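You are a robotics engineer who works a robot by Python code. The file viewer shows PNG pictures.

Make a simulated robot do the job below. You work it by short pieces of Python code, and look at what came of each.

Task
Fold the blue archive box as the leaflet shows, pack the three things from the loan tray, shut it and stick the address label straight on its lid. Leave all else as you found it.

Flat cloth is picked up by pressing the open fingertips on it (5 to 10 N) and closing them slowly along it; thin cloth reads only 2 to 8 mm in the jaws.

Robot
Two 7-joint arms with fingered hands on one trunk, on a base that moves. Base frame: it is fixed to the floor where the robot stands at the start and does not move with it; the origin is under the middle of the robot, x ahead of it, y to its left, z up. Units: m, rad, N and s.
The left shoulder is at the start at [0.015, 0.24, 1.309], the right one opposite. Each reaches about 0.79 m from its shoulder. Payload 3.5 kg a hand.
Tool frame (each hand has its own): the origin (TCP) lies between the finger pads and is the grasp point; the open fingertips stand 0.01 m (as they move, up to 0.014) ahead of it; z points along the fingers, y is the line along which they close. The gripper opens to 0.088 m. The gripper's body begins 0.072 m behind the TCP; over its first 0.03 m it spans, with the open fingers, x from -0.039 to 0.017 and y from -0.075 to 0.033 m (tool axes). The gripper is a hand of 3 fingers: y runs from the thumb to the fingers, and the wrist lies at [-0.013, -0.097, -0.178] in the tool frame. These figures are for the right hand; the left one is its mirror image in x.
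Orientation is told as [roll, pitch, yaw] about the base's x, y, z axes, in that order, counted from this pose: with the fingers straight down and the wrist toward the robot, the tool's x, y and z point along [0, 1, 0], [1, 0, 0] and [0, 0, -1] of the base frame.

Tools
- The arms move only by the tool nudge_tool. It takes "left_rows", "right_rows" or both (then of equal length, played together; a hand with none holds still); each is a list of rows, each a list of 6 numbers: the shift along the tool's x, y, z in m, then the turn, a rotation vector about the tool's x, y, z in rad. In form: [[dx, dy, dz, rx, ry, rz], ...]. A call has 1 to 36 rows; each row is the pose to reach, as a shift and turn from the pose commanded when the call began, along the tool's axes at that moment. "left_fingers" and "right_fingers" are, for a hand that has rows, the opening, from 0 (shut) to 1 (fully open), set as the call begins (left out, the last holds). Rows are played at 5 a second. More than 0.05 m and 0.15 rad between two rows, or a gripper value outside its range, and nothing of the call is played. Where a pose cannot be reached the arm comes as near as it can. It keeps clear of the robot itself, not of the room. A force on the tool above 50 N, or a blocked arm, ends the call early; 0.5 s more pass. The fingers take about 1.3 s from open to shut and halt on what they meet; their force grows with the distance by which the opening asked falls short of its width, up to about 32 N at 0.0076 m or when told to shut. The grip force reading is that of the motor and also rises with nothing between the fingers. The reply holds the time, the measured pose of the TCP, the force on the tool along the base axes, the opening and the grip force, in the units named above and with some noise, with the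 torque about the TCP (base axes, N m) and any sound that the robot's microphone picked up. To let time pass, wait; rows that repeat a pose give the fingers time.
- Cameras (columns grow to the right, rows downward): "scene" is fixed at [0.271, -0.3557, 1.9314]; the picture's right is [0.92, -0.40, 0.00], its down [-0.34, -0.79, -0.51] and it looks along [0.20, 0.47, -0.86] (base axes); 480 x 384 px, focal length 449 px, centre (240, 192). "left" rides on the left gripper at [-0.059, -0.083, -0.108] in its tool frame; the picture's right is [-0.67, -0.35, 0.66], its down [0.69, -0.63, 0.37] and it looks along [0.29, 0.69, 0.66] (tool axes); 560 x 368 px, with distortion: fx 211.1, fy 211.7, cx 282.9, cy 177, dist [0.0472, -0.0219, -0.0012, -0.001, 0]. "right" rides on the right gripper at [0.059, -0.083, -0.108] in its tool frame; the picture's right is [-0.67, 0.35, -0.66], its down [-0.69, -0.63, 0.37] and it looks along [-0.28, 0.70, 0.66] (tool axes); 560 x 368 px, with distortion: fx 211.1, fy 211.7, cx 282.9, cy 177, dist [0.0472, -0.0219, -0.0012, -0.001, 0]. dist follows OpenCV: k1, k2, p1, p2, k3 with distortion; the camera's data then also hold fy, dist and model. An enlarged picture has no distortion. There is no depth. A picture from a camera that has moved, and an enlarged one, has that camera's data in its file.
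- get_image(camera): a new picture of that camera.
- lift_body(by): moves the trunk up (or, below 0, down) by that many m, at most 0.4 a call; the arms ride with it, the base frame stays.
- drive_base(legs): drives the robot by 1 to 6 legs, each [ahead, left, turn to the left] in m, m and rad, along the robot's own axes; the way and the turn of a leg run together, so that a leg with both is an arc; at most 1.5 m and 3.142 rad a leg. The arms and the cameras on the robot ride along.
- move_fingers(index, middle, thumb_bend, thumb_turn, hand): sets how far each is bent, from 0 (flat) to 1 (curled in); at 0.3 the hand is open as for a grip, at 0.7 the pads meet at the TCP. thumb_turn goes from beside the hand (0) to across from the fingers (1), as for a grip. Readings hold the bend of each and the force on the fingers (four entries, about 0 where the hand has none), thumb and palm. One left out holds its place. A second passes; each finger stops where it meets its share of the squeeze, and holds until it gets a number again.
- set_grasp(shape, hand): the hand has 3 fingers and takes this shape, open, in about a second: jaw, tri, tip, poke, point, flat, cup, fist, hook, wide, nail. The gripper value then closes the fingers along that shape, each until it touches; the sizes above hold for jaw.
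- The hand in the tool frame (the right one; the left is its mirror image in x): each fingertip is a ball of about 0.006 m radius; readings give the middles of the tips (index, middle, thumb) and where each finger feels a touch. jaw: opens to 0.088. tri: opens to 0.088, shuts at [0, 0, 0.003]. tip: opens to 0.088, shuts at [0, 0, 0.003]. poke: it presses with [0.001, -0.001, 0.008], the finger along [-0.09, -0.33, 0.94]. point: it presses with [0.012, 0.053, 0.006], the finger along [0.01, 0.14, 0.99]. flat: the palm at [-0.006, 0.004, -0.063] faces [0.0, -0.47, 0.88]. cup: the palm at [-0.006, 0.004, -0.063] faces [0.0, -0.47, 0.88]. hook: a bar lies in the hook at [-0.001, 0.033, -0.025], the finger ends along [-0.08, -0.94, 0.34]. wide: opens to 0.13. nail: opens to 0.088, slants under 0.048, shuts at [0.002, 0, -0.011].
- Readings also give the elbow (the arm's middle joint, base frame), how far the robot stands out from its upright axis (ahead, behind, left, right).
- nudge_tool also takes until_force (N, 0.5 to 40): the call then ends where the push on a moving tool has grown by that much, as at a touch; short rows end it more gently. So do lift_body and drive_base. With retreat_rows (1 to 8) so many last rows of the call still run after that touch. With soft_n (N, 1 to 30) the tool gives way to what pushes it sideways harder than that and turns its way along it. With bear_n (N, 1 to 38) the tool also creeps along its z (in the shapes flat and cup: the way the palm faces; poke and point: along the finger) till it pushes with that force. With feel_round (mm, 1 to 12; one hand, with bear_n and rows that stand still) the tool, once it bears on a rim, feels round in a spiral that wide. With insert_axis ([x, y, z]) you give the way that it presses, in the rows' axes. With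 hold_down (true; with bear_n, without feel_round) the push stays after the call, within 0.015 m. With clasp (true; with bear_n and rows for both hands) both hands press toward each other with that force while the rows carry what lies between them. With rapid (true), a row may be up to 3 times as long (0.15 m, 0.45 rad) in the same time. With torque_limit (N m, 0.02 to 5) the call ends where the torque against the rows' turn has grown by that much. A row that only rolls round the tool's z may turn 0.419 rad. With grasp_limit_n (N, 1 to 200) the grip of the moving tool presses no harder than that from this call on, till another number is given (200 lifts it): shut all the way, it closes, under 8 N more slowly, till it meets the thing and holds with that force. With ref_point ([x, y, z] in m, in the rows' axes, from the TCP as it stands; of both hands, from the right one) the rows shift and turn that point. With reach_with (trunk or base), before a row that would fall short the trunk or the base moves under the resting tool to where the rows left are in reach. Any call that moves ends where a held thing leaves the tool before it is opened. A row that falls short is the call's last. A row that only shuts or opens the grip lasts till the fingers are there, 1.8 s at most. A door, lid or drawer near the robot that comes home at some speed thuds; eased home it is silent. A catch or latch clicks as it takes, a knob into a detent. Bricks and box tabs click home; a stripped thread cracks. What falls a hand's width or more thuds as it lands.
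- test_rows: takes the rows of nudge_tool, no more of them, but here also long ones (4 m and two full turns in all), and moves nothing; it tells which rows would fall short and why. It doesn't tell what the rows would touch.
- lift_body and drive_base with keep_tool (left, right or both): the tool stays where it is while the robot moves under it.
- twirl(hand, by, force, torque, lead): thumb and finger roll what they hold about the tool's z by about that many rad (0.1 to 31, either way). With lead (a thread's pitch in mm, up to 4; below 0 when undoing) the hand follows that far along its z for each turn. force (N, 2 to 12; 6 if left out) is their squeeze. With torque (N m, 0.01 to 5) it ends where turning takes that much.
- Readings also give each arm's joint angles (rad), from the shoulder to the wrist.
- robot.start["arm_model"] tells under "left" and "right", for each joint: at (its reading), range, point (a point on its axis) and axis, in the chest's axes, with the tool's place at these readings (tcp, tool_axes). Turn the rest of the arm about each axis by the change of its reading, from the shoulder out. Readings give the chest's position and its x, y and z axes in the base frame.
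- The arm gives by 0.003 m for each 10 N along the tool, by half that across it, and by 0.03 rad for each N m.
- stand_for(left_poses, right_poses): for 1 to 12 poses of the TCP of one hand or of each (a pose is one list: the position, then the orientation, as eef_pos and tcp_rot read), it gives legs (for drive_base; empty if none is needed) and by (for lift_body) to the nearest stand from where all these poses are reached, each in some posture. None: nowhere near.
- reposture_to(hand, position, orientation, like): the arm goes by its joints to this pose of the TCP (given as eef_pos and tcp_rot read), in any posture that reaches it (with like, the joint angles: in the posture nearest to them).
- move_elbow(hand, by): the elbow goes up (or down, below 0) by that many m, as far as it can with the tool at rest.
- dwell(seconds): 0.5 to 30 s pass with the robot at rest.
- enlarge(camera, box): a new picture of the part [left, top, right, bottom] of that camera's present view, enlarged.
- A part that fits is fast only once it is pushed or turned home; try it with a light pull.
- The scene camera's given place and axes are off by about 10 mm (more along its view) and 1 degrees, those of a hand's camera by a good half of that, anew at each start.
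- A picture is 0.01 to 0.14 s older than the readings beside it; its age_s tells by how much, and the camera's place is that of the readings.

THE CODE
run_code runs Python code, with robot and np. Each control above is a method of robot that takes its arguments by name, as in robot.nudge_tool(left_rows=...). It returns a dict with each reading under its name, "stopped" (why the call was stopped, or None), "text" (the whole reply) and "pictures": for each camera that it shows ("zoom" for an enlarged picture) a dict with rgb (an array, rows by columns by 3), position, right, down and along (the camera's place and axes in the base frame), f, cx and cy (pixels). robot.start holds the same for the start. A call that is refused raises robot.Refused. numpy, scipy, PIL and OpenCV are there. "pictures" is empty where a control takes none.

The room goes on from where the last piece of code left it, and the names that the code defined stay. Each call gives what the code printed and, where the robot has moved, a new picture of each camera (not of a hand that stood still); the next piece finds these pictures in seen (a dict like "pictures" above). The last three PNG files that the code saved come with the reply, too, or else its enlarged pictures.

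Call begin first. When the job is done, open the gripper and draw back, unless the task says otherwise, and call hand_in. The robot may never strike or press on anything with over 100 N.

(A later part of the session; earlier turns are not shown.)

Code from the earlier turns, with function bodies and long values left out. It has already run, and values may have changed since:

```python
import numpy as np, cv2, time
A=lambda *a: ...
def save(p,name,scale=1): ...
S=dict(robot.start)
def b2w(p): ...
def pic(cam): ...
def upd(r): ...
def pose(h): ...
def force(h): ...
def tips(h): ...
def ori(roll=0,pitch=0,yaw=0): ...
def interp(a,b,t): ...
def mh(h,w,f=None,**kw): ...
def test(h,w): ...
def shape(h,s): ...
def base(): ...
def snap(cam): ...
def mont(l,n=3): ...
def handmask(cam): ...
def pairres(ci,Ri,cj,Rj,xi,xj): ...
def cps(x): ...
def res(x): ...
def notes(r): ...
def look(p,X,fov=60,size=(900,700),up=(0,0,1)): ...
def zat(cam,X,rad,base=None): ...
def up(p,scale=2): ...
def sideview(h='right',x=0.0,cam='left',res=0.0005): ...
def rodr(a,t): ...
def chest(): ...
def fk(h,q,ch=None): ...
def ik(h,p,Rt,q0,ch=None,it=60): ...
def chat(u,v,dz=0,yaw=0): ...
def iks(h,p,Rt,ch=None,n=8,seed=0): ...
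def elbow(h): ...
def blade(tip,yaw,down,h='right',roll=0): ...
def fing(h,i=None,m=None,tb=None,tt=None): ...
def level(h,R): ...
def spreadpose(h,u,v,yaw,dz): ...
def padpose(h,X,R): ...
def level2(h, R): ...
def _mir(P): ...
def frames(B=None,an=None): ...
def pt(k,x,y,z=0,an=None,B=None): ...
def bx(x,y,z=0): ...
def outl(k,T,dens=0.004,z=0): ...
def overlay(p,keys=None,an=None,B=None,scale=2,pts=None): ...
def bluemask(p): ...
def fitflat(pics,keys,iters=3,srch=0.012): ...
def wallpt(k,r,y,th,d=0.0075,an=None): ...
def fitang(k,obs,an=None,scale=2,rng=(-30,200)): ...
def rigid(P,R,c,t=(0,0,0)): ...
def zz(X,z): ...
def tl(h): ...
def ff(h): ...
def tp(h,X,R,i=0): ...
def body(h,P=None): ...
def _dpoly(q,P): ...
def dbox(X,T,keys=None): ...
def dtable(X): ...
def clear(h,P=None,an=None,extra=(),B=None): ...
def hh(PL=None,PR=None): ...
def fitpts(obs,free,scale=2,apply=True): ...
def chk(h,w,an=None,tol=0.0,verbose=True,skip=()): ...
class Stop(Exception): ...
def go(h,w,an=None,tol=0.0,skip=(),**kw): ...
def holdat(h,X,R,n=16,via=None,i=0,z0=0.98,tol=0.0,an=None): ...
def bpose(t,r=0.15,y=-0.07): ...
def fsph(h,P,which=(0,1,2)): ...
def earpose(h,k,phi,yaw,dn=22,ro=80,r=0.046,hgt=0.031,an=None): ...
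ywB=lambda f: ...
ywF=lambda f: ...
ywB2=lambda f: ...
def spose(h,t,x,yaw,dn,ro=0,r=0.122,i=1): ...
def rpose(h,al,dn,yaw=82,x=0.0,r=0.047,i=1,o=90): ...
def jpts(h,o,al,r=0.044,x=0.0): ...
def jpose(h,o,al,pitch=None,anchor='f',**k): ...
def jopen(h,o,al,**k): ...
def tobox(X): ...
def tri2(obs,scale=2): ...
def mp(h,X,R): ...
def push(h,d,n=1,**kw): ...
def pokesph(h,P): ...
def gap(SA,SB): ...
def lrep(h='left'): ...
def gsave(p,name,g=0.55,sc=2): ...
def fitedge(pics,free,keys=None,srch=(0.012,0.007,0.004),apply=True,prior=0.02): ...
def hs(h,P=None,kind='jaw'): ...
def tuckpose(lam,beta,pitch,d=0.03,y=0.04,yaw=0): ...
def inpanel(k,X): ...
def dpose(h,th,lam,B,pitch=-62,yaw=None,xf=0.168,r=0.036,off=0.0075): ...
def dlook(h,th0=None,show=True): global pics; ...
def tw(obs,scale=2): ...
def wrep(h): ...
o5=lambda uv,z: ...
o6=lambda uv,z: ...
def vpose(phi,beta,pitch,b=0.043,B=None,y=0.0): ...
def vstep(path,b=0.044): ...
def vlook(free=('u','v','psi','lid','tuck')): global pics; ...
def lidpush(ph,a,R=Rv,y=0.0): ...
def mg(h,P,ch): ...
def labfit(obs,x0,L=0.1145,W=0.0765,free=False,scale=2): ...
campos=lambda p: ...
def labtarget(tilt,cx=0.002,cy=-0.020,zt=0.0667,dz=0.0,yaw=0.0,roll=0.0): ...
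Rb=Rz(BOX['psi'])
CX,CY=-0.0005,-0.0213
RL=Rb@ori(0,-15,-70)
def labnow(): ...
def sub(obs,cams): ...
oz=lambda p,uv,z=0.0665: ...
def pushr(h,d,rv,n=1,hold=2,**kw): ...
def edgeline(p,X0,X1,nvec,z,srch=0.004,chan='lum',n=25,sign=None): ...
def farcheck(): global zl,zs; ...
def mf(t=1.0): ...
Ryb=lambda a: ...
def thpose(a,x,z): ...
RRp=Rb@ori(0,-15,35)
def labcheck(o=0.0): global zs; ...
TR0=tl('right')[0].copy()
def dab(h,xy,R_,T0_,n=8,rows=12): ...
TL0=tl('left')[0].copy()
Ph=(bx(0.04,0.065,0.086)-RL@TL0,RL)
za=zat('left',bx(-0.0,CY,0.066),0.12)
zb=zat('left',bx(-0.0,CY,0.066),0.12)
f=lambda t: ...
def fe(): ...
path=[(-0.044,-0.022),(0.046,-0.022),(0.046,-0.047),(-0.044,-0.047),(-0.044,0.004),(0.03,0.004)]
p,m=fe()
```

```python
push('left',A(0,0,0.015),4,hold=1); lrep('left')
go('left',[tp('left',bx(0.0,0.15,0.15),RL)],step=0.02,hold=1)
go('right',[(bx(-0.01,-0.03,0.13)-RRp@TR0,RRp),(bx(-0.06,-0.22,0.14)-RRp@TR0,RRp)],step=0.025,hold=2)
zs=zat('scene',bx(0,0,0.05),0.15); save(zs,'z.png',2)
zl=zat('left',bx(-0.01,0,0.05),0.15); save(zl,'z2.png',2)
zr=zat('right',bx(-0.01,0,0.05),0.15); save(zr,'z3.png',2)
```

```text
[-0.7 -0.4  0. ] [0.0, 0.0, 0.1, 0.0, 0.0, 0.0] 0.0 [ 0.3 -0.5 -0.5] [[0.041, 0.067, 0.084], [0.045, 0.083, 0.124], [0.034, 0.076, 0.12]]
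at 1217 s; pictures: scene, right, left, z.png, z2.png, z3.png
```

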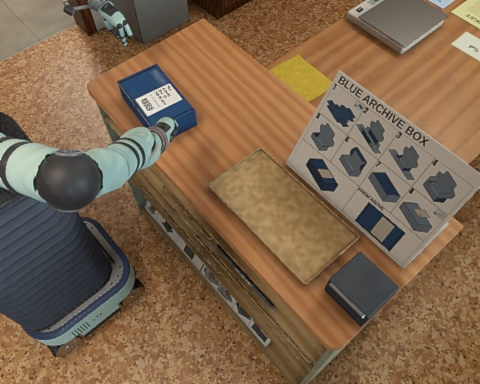

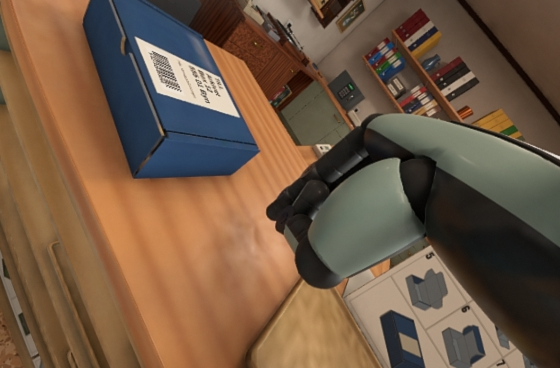

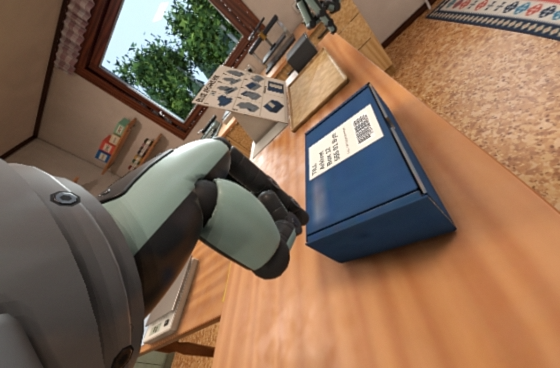

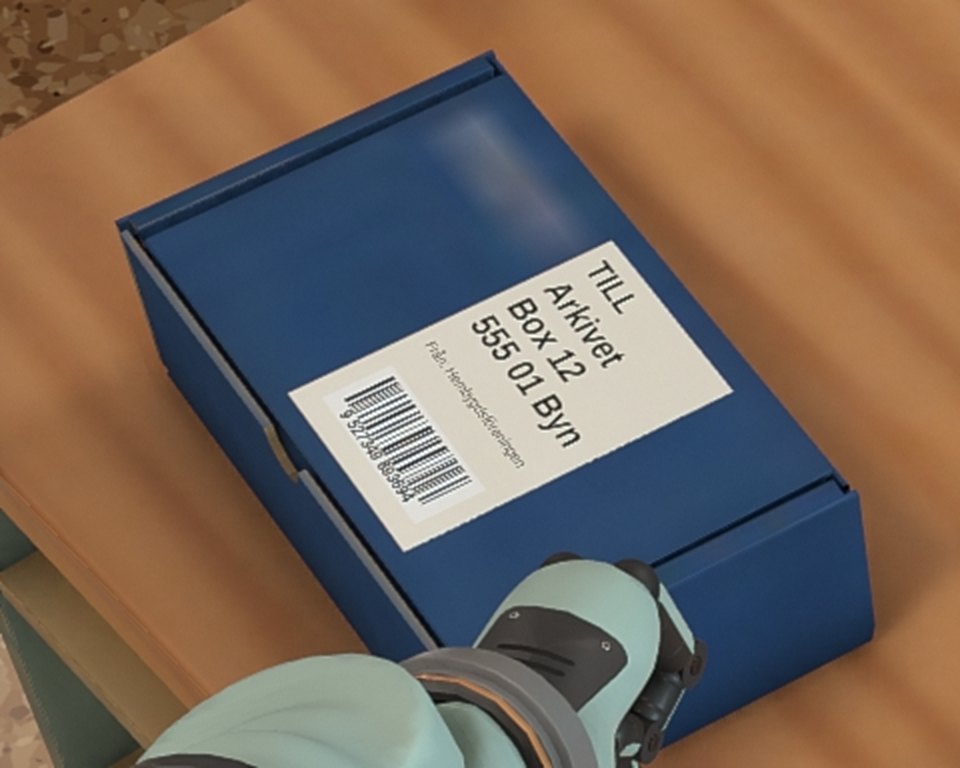

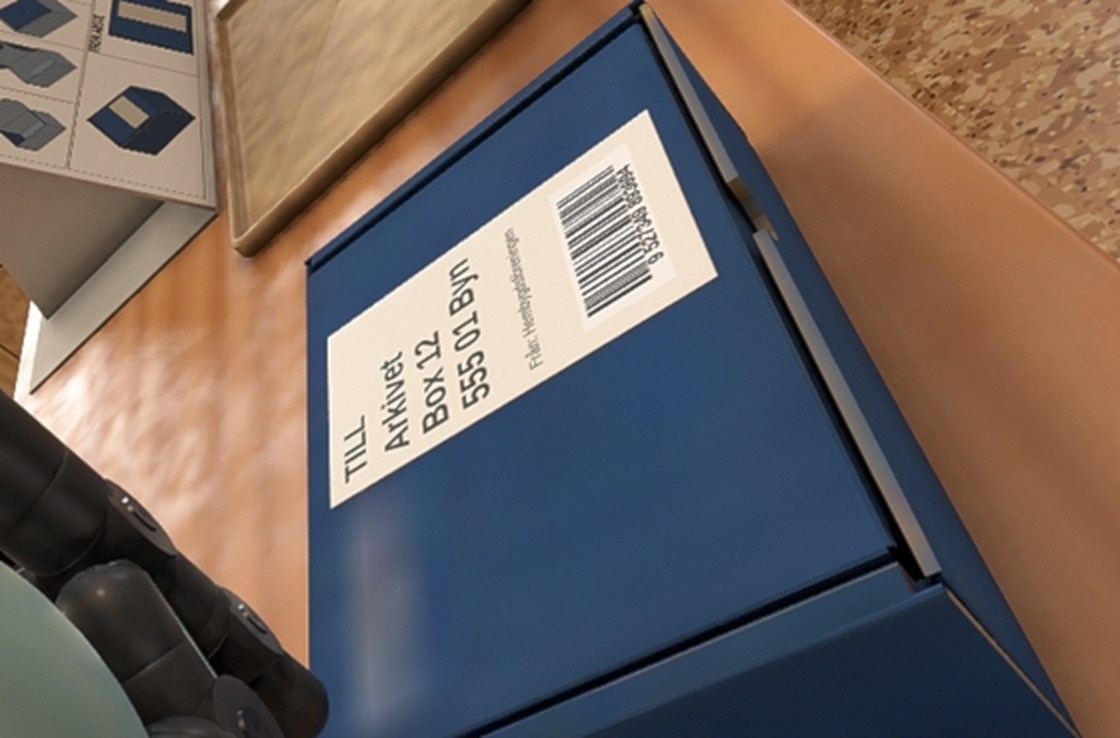

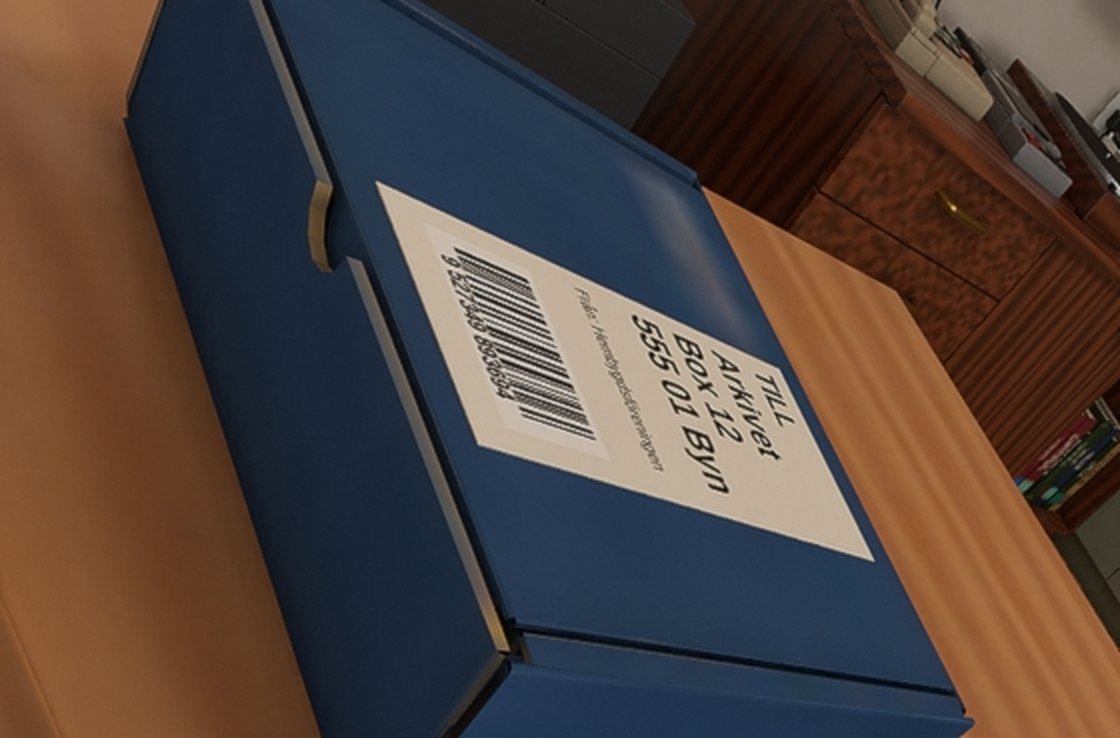

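```python
RRq=Rb@ori(0,-45,10)
Pa=(bx(-0.01,-0.03,0.11)-RRq@TR0,RRq); Pb=(bx(0.0,-0.025,0.084)-RRq@TR0,RRq)
Ph=(bx(0.055,0.065,0.086)-RL@TL0,RL)
print(gap(hs('left',Ph,'poke'),hs('right',Pb,'poke')), min((round(float(tobox(c_)[2]-r_),4),k) for k,(c_,r_) in pokesph('right',(Pb[0]-A(0,0,0.012),RRq))))
go('right',[(bx(-0.04,-0.15,0.14)-RRq@TR0,RRq),Pa,Pb],step=0.025,rstep=0.1,hold=1)
go('left',[(bx(0.055,0.075,0.11)-RL@TL0,RL),Ph],step=0.02,hold=0)
mh('left',[(bx(0.053,0.065,0.076)-RL@TL0,RL)],step=0.004,hold=1,until_force=4,quiet=True)
r=upd(robot.nudge_tool(left_rows=[[0,0,0,0,0,0]]*10,bear_n=5,hold_down=True)); lrep('left')
for i in range(14):
    push('right',A(0,0,-0.0012),1,hold=1)
    if ff('right')[0]>1.5: break
lrep('right'); p,m0=fe()
for i in range(6):
    push('right',Rb@A(-0.001,0,-0.0001),1,hold=3); F=Rb.T@b2w(S['right_mean force']); print(np.round(F,2),'ratio %.2f'%(np.hypot(F[0],F[1])/max(F[2],0.1)),ff('right')[0],np.round(tobox(tips('right')[0]),4))
    p,m=fe()
    if abs(m-m0)>0.0006 or np.hypot(F[0],F[1])>4.5: break
save(p,'z2.png',2)
```

```text
(0.088, 'pk1', 'pk0') (0.0669, 'pk7')
   left off target by 0.0031 m 0.4 deg
[-1.2  1.5  5.2] [4.9, 0.0, 0.1, 0.0, 0.0, 0.0] 0.0 [-0.6  0.4  0.9] [[0.052, 0.068, 0.074], [0.056, 0.084, 0.114], [0.045, 0.078, 0.11]]
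[-0.2 -0.9  1.8] [1.9, 0.0, 0.0, 0.0, 0.0, 0.0] 0.0 [0.7 0.5 5.9] [[-0.0, -0.027, 0.072], [-0.029, -0.041, 0.098], [-0.029, -0.028, 0.094]]
   label (-0.73, 0.06, 0.09, 25.0) back (-0.15, 0.0689, 0.06, 25.0) margin 0.0089
[0.69 0.06 2.38] ratio 0.29 2.2 [-0.0013 -0.0266  0.0712]
   label (-0.67, 0.06, 0.08, 25.0) back (-0.15, 0.0689, 0.08, 25.0) margin 0.0089
[1.49 0.37 4.4 ] ratio 0.35 6.1 [-0.0043 -0.0256  0.0706]
   label (-0.69, 0.059, 0.08, 25.0) back (-0.19, 0.0679, 0.09, 25.0) margin 0.0089
[ 2.09 -0.42  6.5 ] ratio 0.33 6.1 [-0.0079 -0.0255  0.07  ]
   label (-0.67, 0.059, 0.08, 25.0) back (-0.19, 0.0679, 0.05, 25.0) margin 0.0089
[2.23 0.26 6.7 ] ratio 0.34 7.6 [-0.0088 -0.0268  0.0715]
   label (-0.76, 0.0591, 0.09, 25.0) back (-0.2, 0.068, 0.07, 25.0) margin 0.0089
[3.44 0.16 8.95] ratio 0.38 8.7 [-0.0098 -0.0267  0.0724]
   label (-0.74, 0.0561, 0.08, 25.0) back (-0.26, 0.0648, 0.06, 25.0) margin 0.0087
[3.64 0.37 8.34] ratio 0.44 7.7 [-0.011  -0.0272  0.0718]
   label (-0.75, 0.0561, 0.08, 25.0) back (-0.23, 0.0648, 0.07, 25.0) margin 0.0087
at 1242 s; pictures: scene, right, left, z2.png
```

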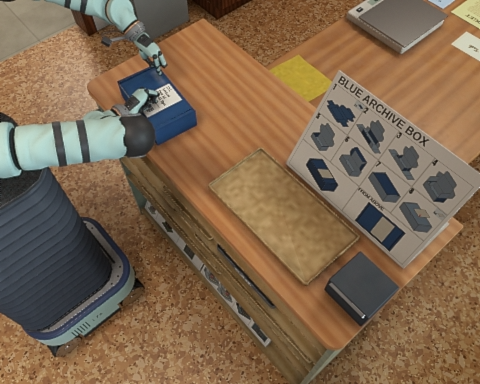

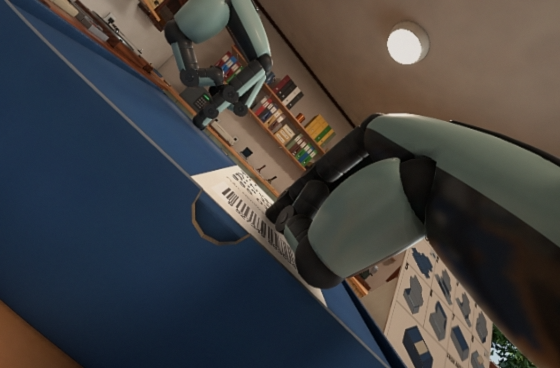

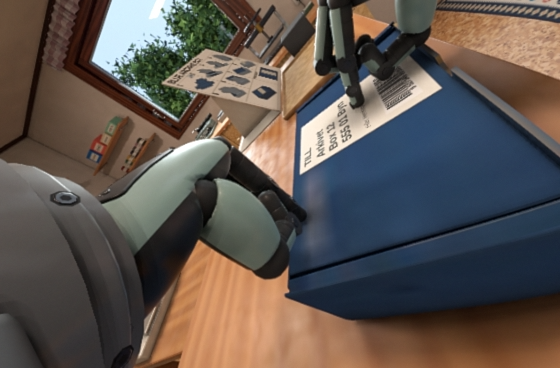

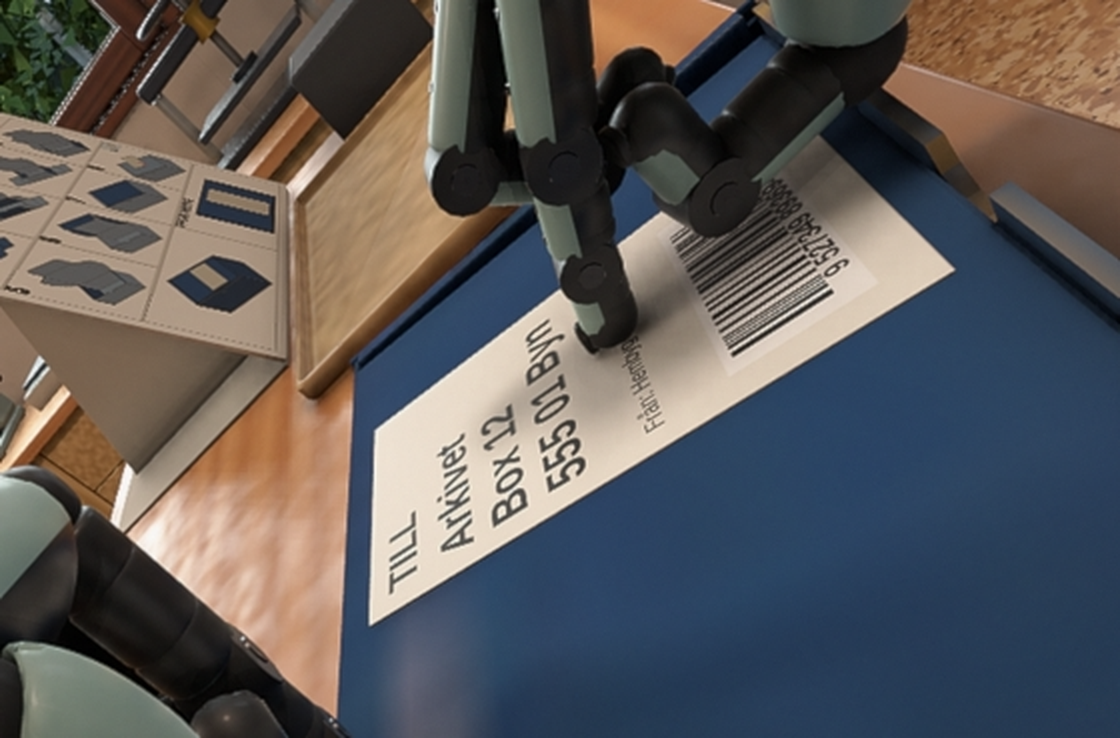

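```python
push('right',A(0.001,0,0.015),4,hold=0); push('left',A(0,0,0.015),4,hold=1)
go('left',[tp('left',bx(0.03,0.12,0.13),RL),tp('left',bx(-0.08,0.20,0.18),RL)],step=0.025,hold=1)
go('right',[(bx(-0.01,-0.03,0.12)-RRq@TR0,RRq),(bx(-0.09,-0.20,0.17)-RRq@TR0,RRq)],step=0.025,hold=1)
shape('left','jaw'); shape('right','jaw')
r=upd(robot.nudge_tool(left_rows=[[0]*6]*3,right_rows=[[0]*6]*3,left_fingers=1.0,right_fingers=1.0,grasp_limit_n=200))
r=upd(robot.dwell(seconds=8))
wrep('left'); wrep('right')
zs=zat('scene',bx(0,0,0.05),0.15); save(zs,'z.png',2)
zl=zat('left',bx(-0.01,0,0.04),0.16); save(zl,'z2.png',2)
zr=zat('right',bx(-0.01,0,0.04),0.16); save(zr,'z3.png',2)
```

```text
> right hand out of reach, approached as far as the arm can: row 10 (row 10: joint 3, 4 at its end (1 is at the shoulder); short by 0.02 m and 0.0 rad)
   right off target by 0.0201 m 0.2 deg
[ 0.1 -0.6 -0.8] [0.1, 0.0, 0.0, 0.0, 0.0, 0.0] 0.0869 [[0.5156, 0.5926, 1.0736], [0.5302, 0.5918, 1.0743], [0.4994, 0.6852, 1.0516]]
[-0.5  0.1  0.3] [0.0, 0.1, 0.0, 0.1, 0.1, 0.0] 0.0809 [[0.4901, 0.2628, 1.0781], [0.4926, 0.2465, 1.0769], [0.4199, 0.2547, 1.0079]]
at 1264 s; pictures: scene, right, left, z.png, z2.png, z3.png
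```

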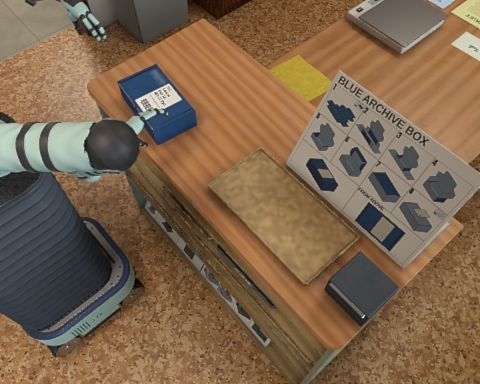

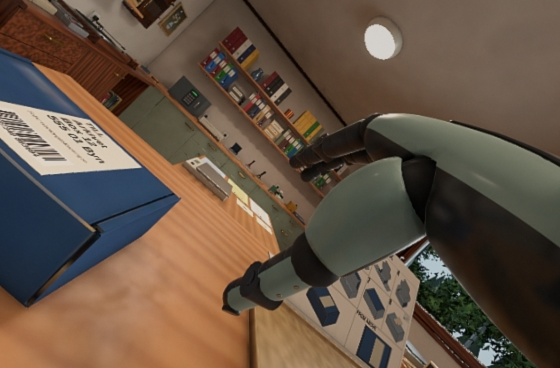

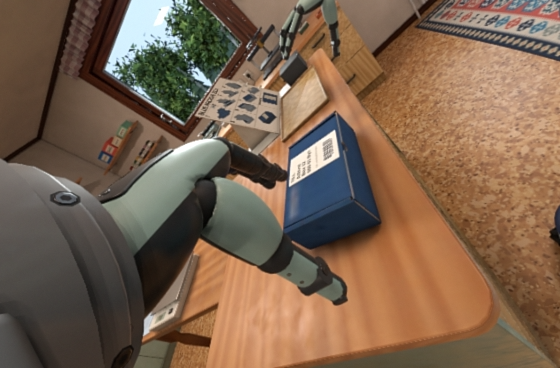

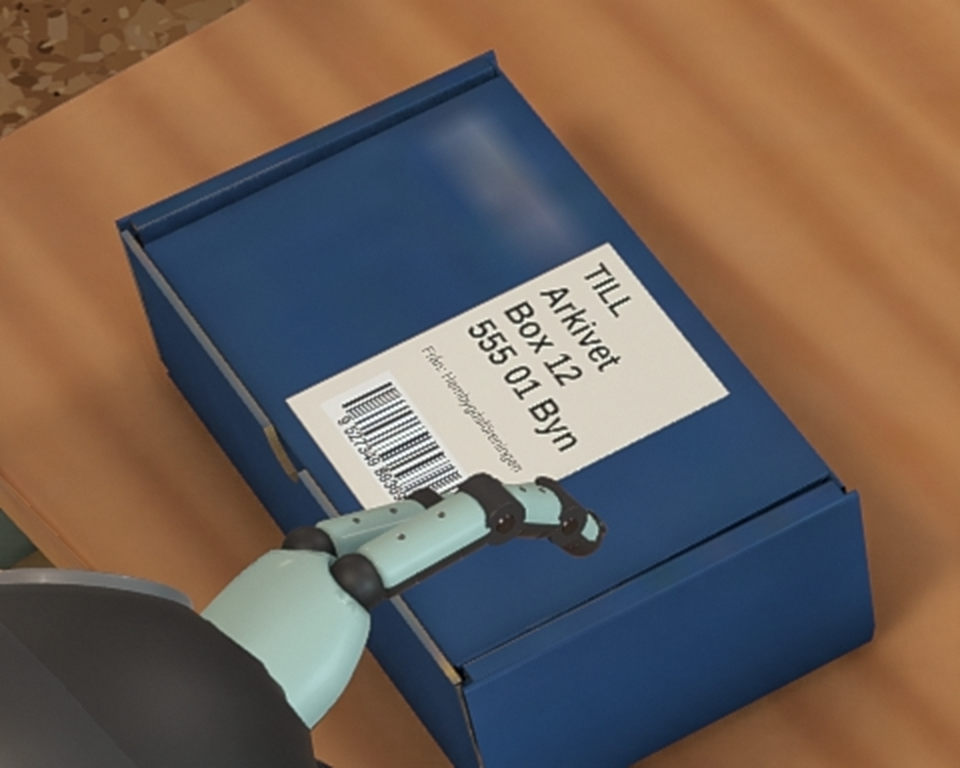

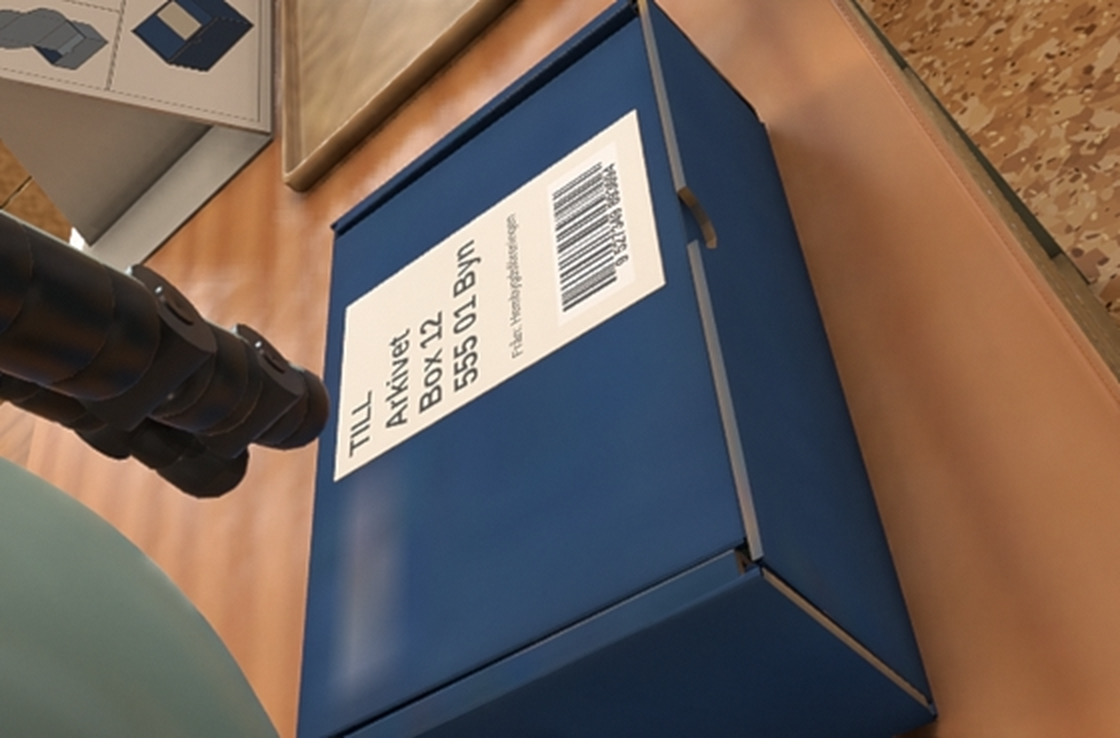

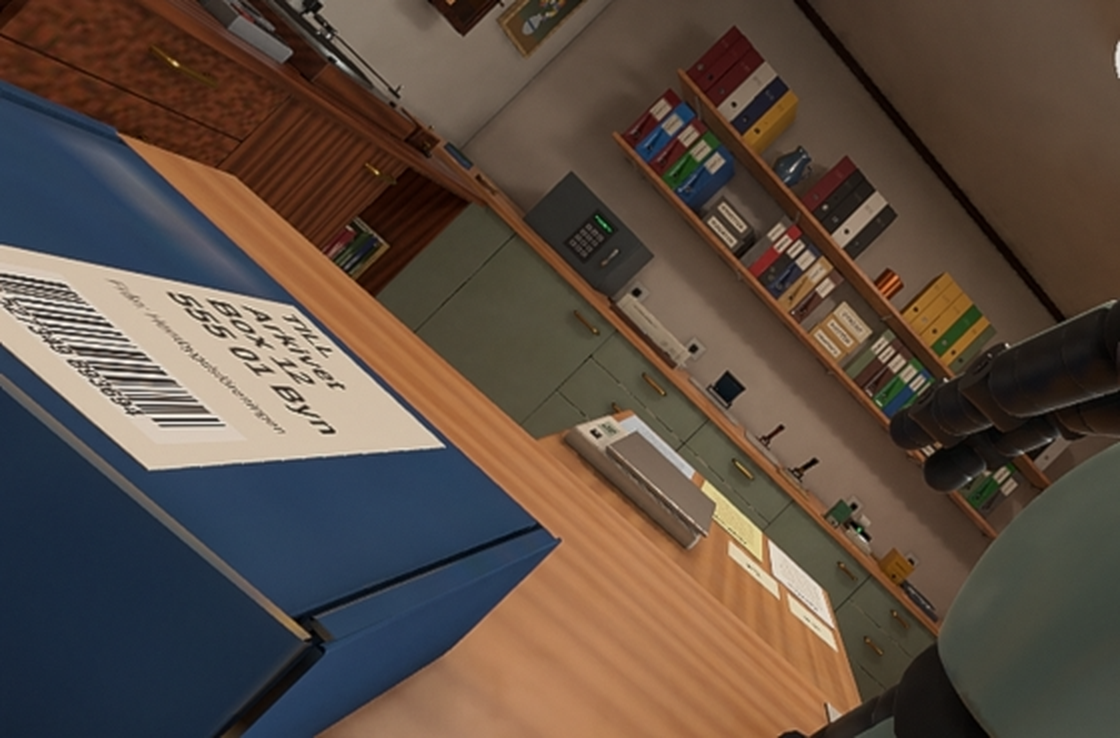

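```python
r=upd(robot.lift_body(by=0.08)); print(notes(r),r['stopped'])
r=upd(robot.drive_base(legs=[[-0.12,0,0]])); print(notes(r),r['stopped'],base())
r=upd(robot.dwell(seconds=5))
wrep('left'); wrep('right')
from PIL import Image
s1=pic('scene'); s0=robot.start['pictures']['scene']
Image.fromarray(np.hstack([np.asarray(s0['rgb']),np.asarray(s1['rgb'])]).astype(np.uint8)).resize((1920,768),Image.LANCZOS).save('cmp.png')
labcheck()
zs=zat('scene',bx(0,0,0.05),0.15); save(zs,'z.png',2)
```

```text
None
 None (array([-0.083 ,  0.5131]), np.float64(0.3930156802910041))
[ 0.3  0.1 -0.1] [0.0, 0.0, 0.0, 0.1, 0.0, 0.0] 0.0869 [[0.3934, 0.5934, 1.1531], [0.4079, 0.5927, 1.1538], [0.3771, 0.686, 1.131]]
[0.4 0.5 0.9] [0.0, 0.1, 0.1, 0.1, 0.0, 0.0] 0.0809 [[0.367, 0.2645, 1.16], [0.3695, 0.2482, 1.1588], [0.2968, 0.2561, 1.0898]]
far  (-0.45, 0.0555, 0.04, 25.0) back (-0.01, 0.0651, 0.05, 25.0)
near (-0.52, -0.0593, 0.04, 25.0)
left (0.67, 0.0164, 0.03, 25.0) right (0.69, -0.0599, 0.09, 25.0) lid right (0.77, -0.1053, 0.09, 25.0)
at 1279 s; pictures: scene, right, left, cmp.png, z.png
```

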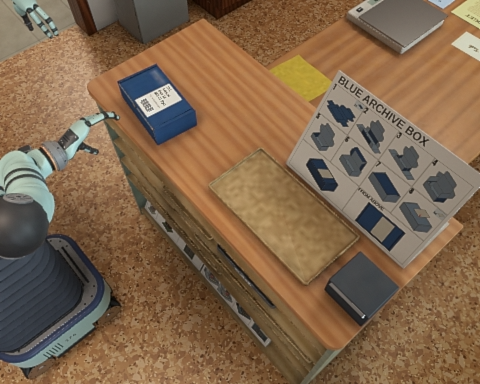

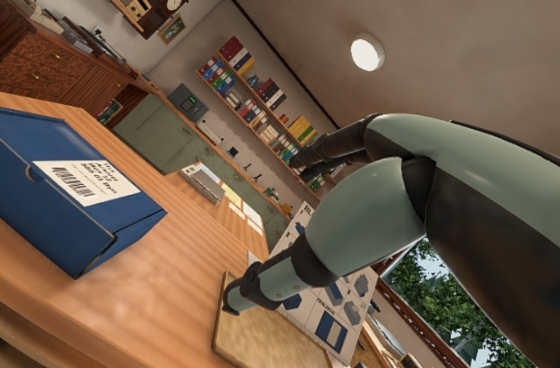

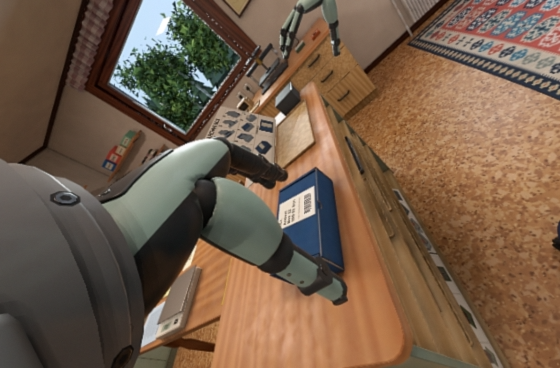

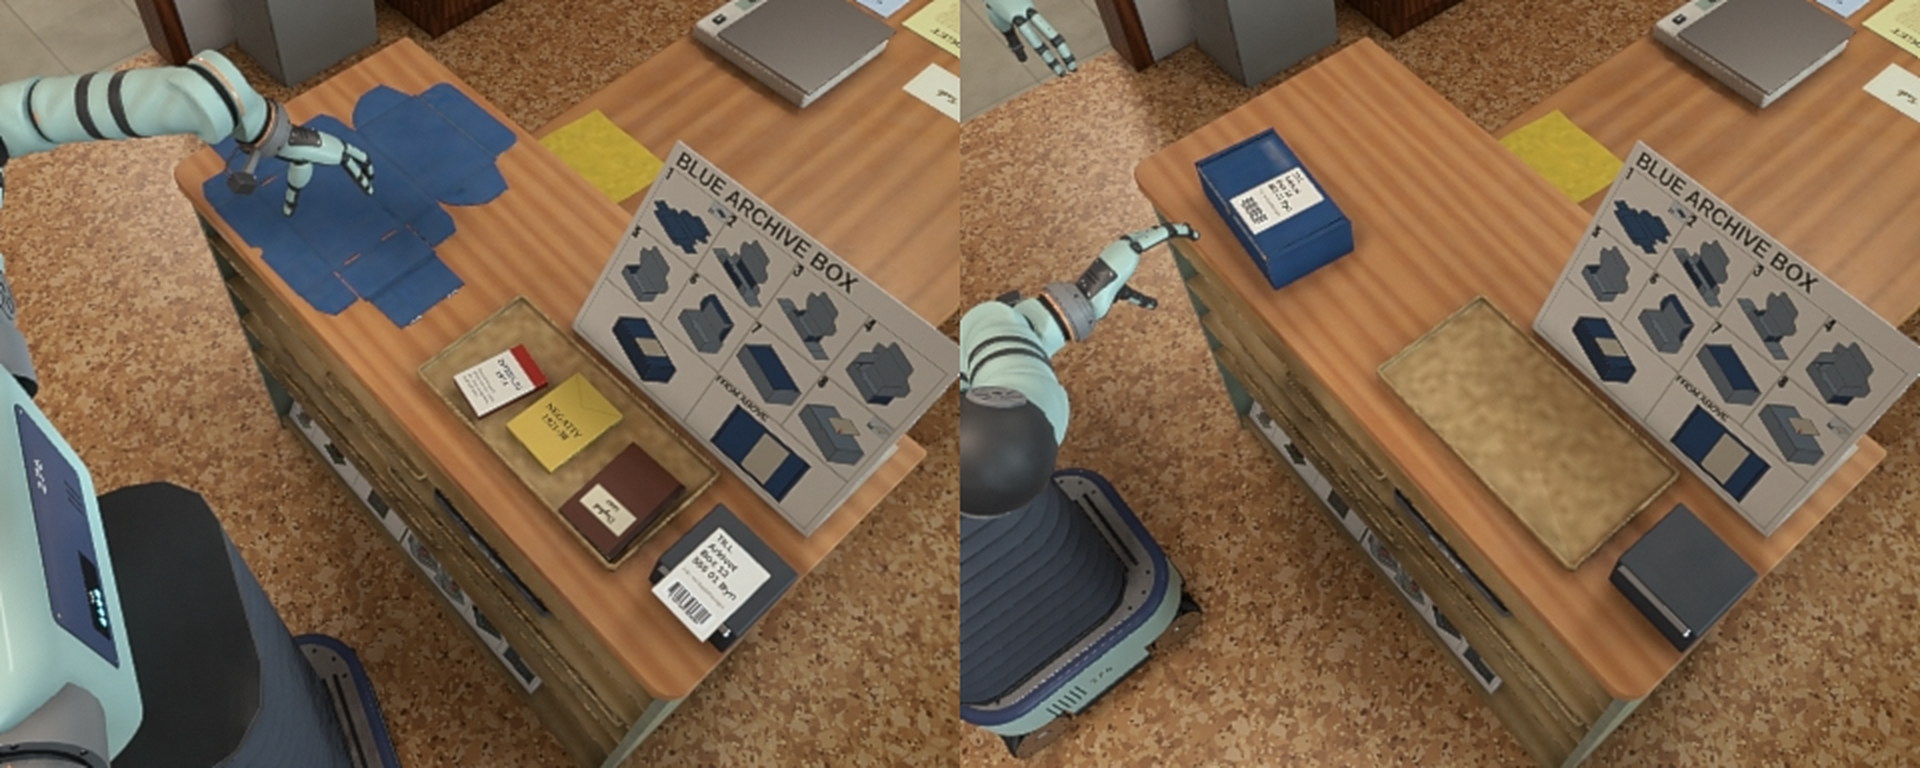

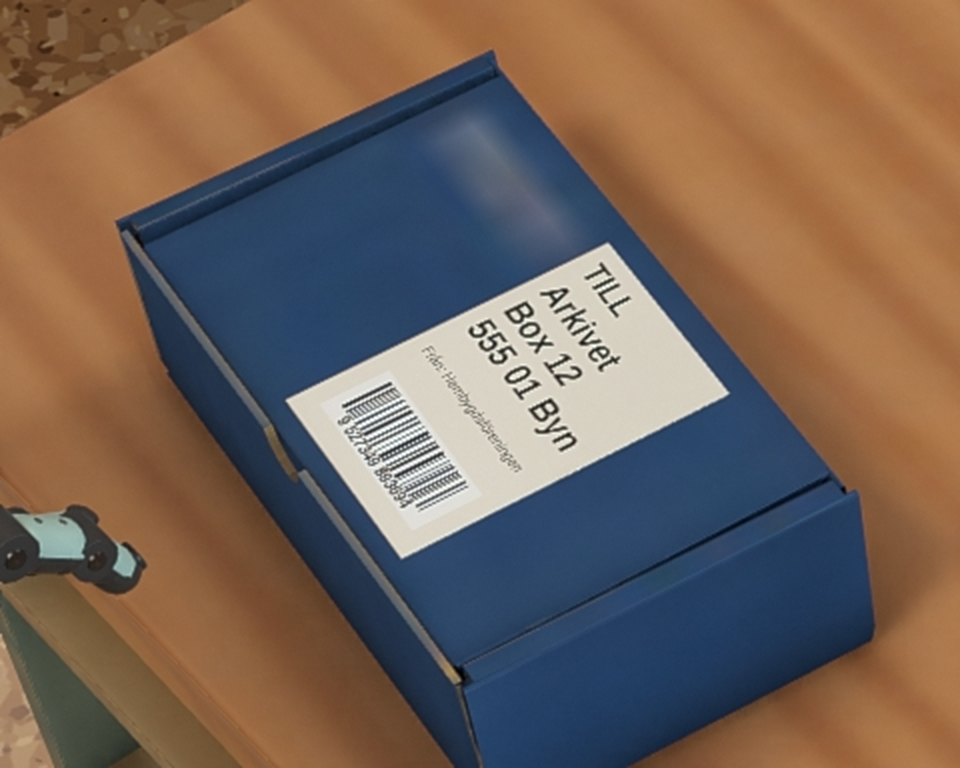

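Request:
hand_in()

```text
Handed in.
```

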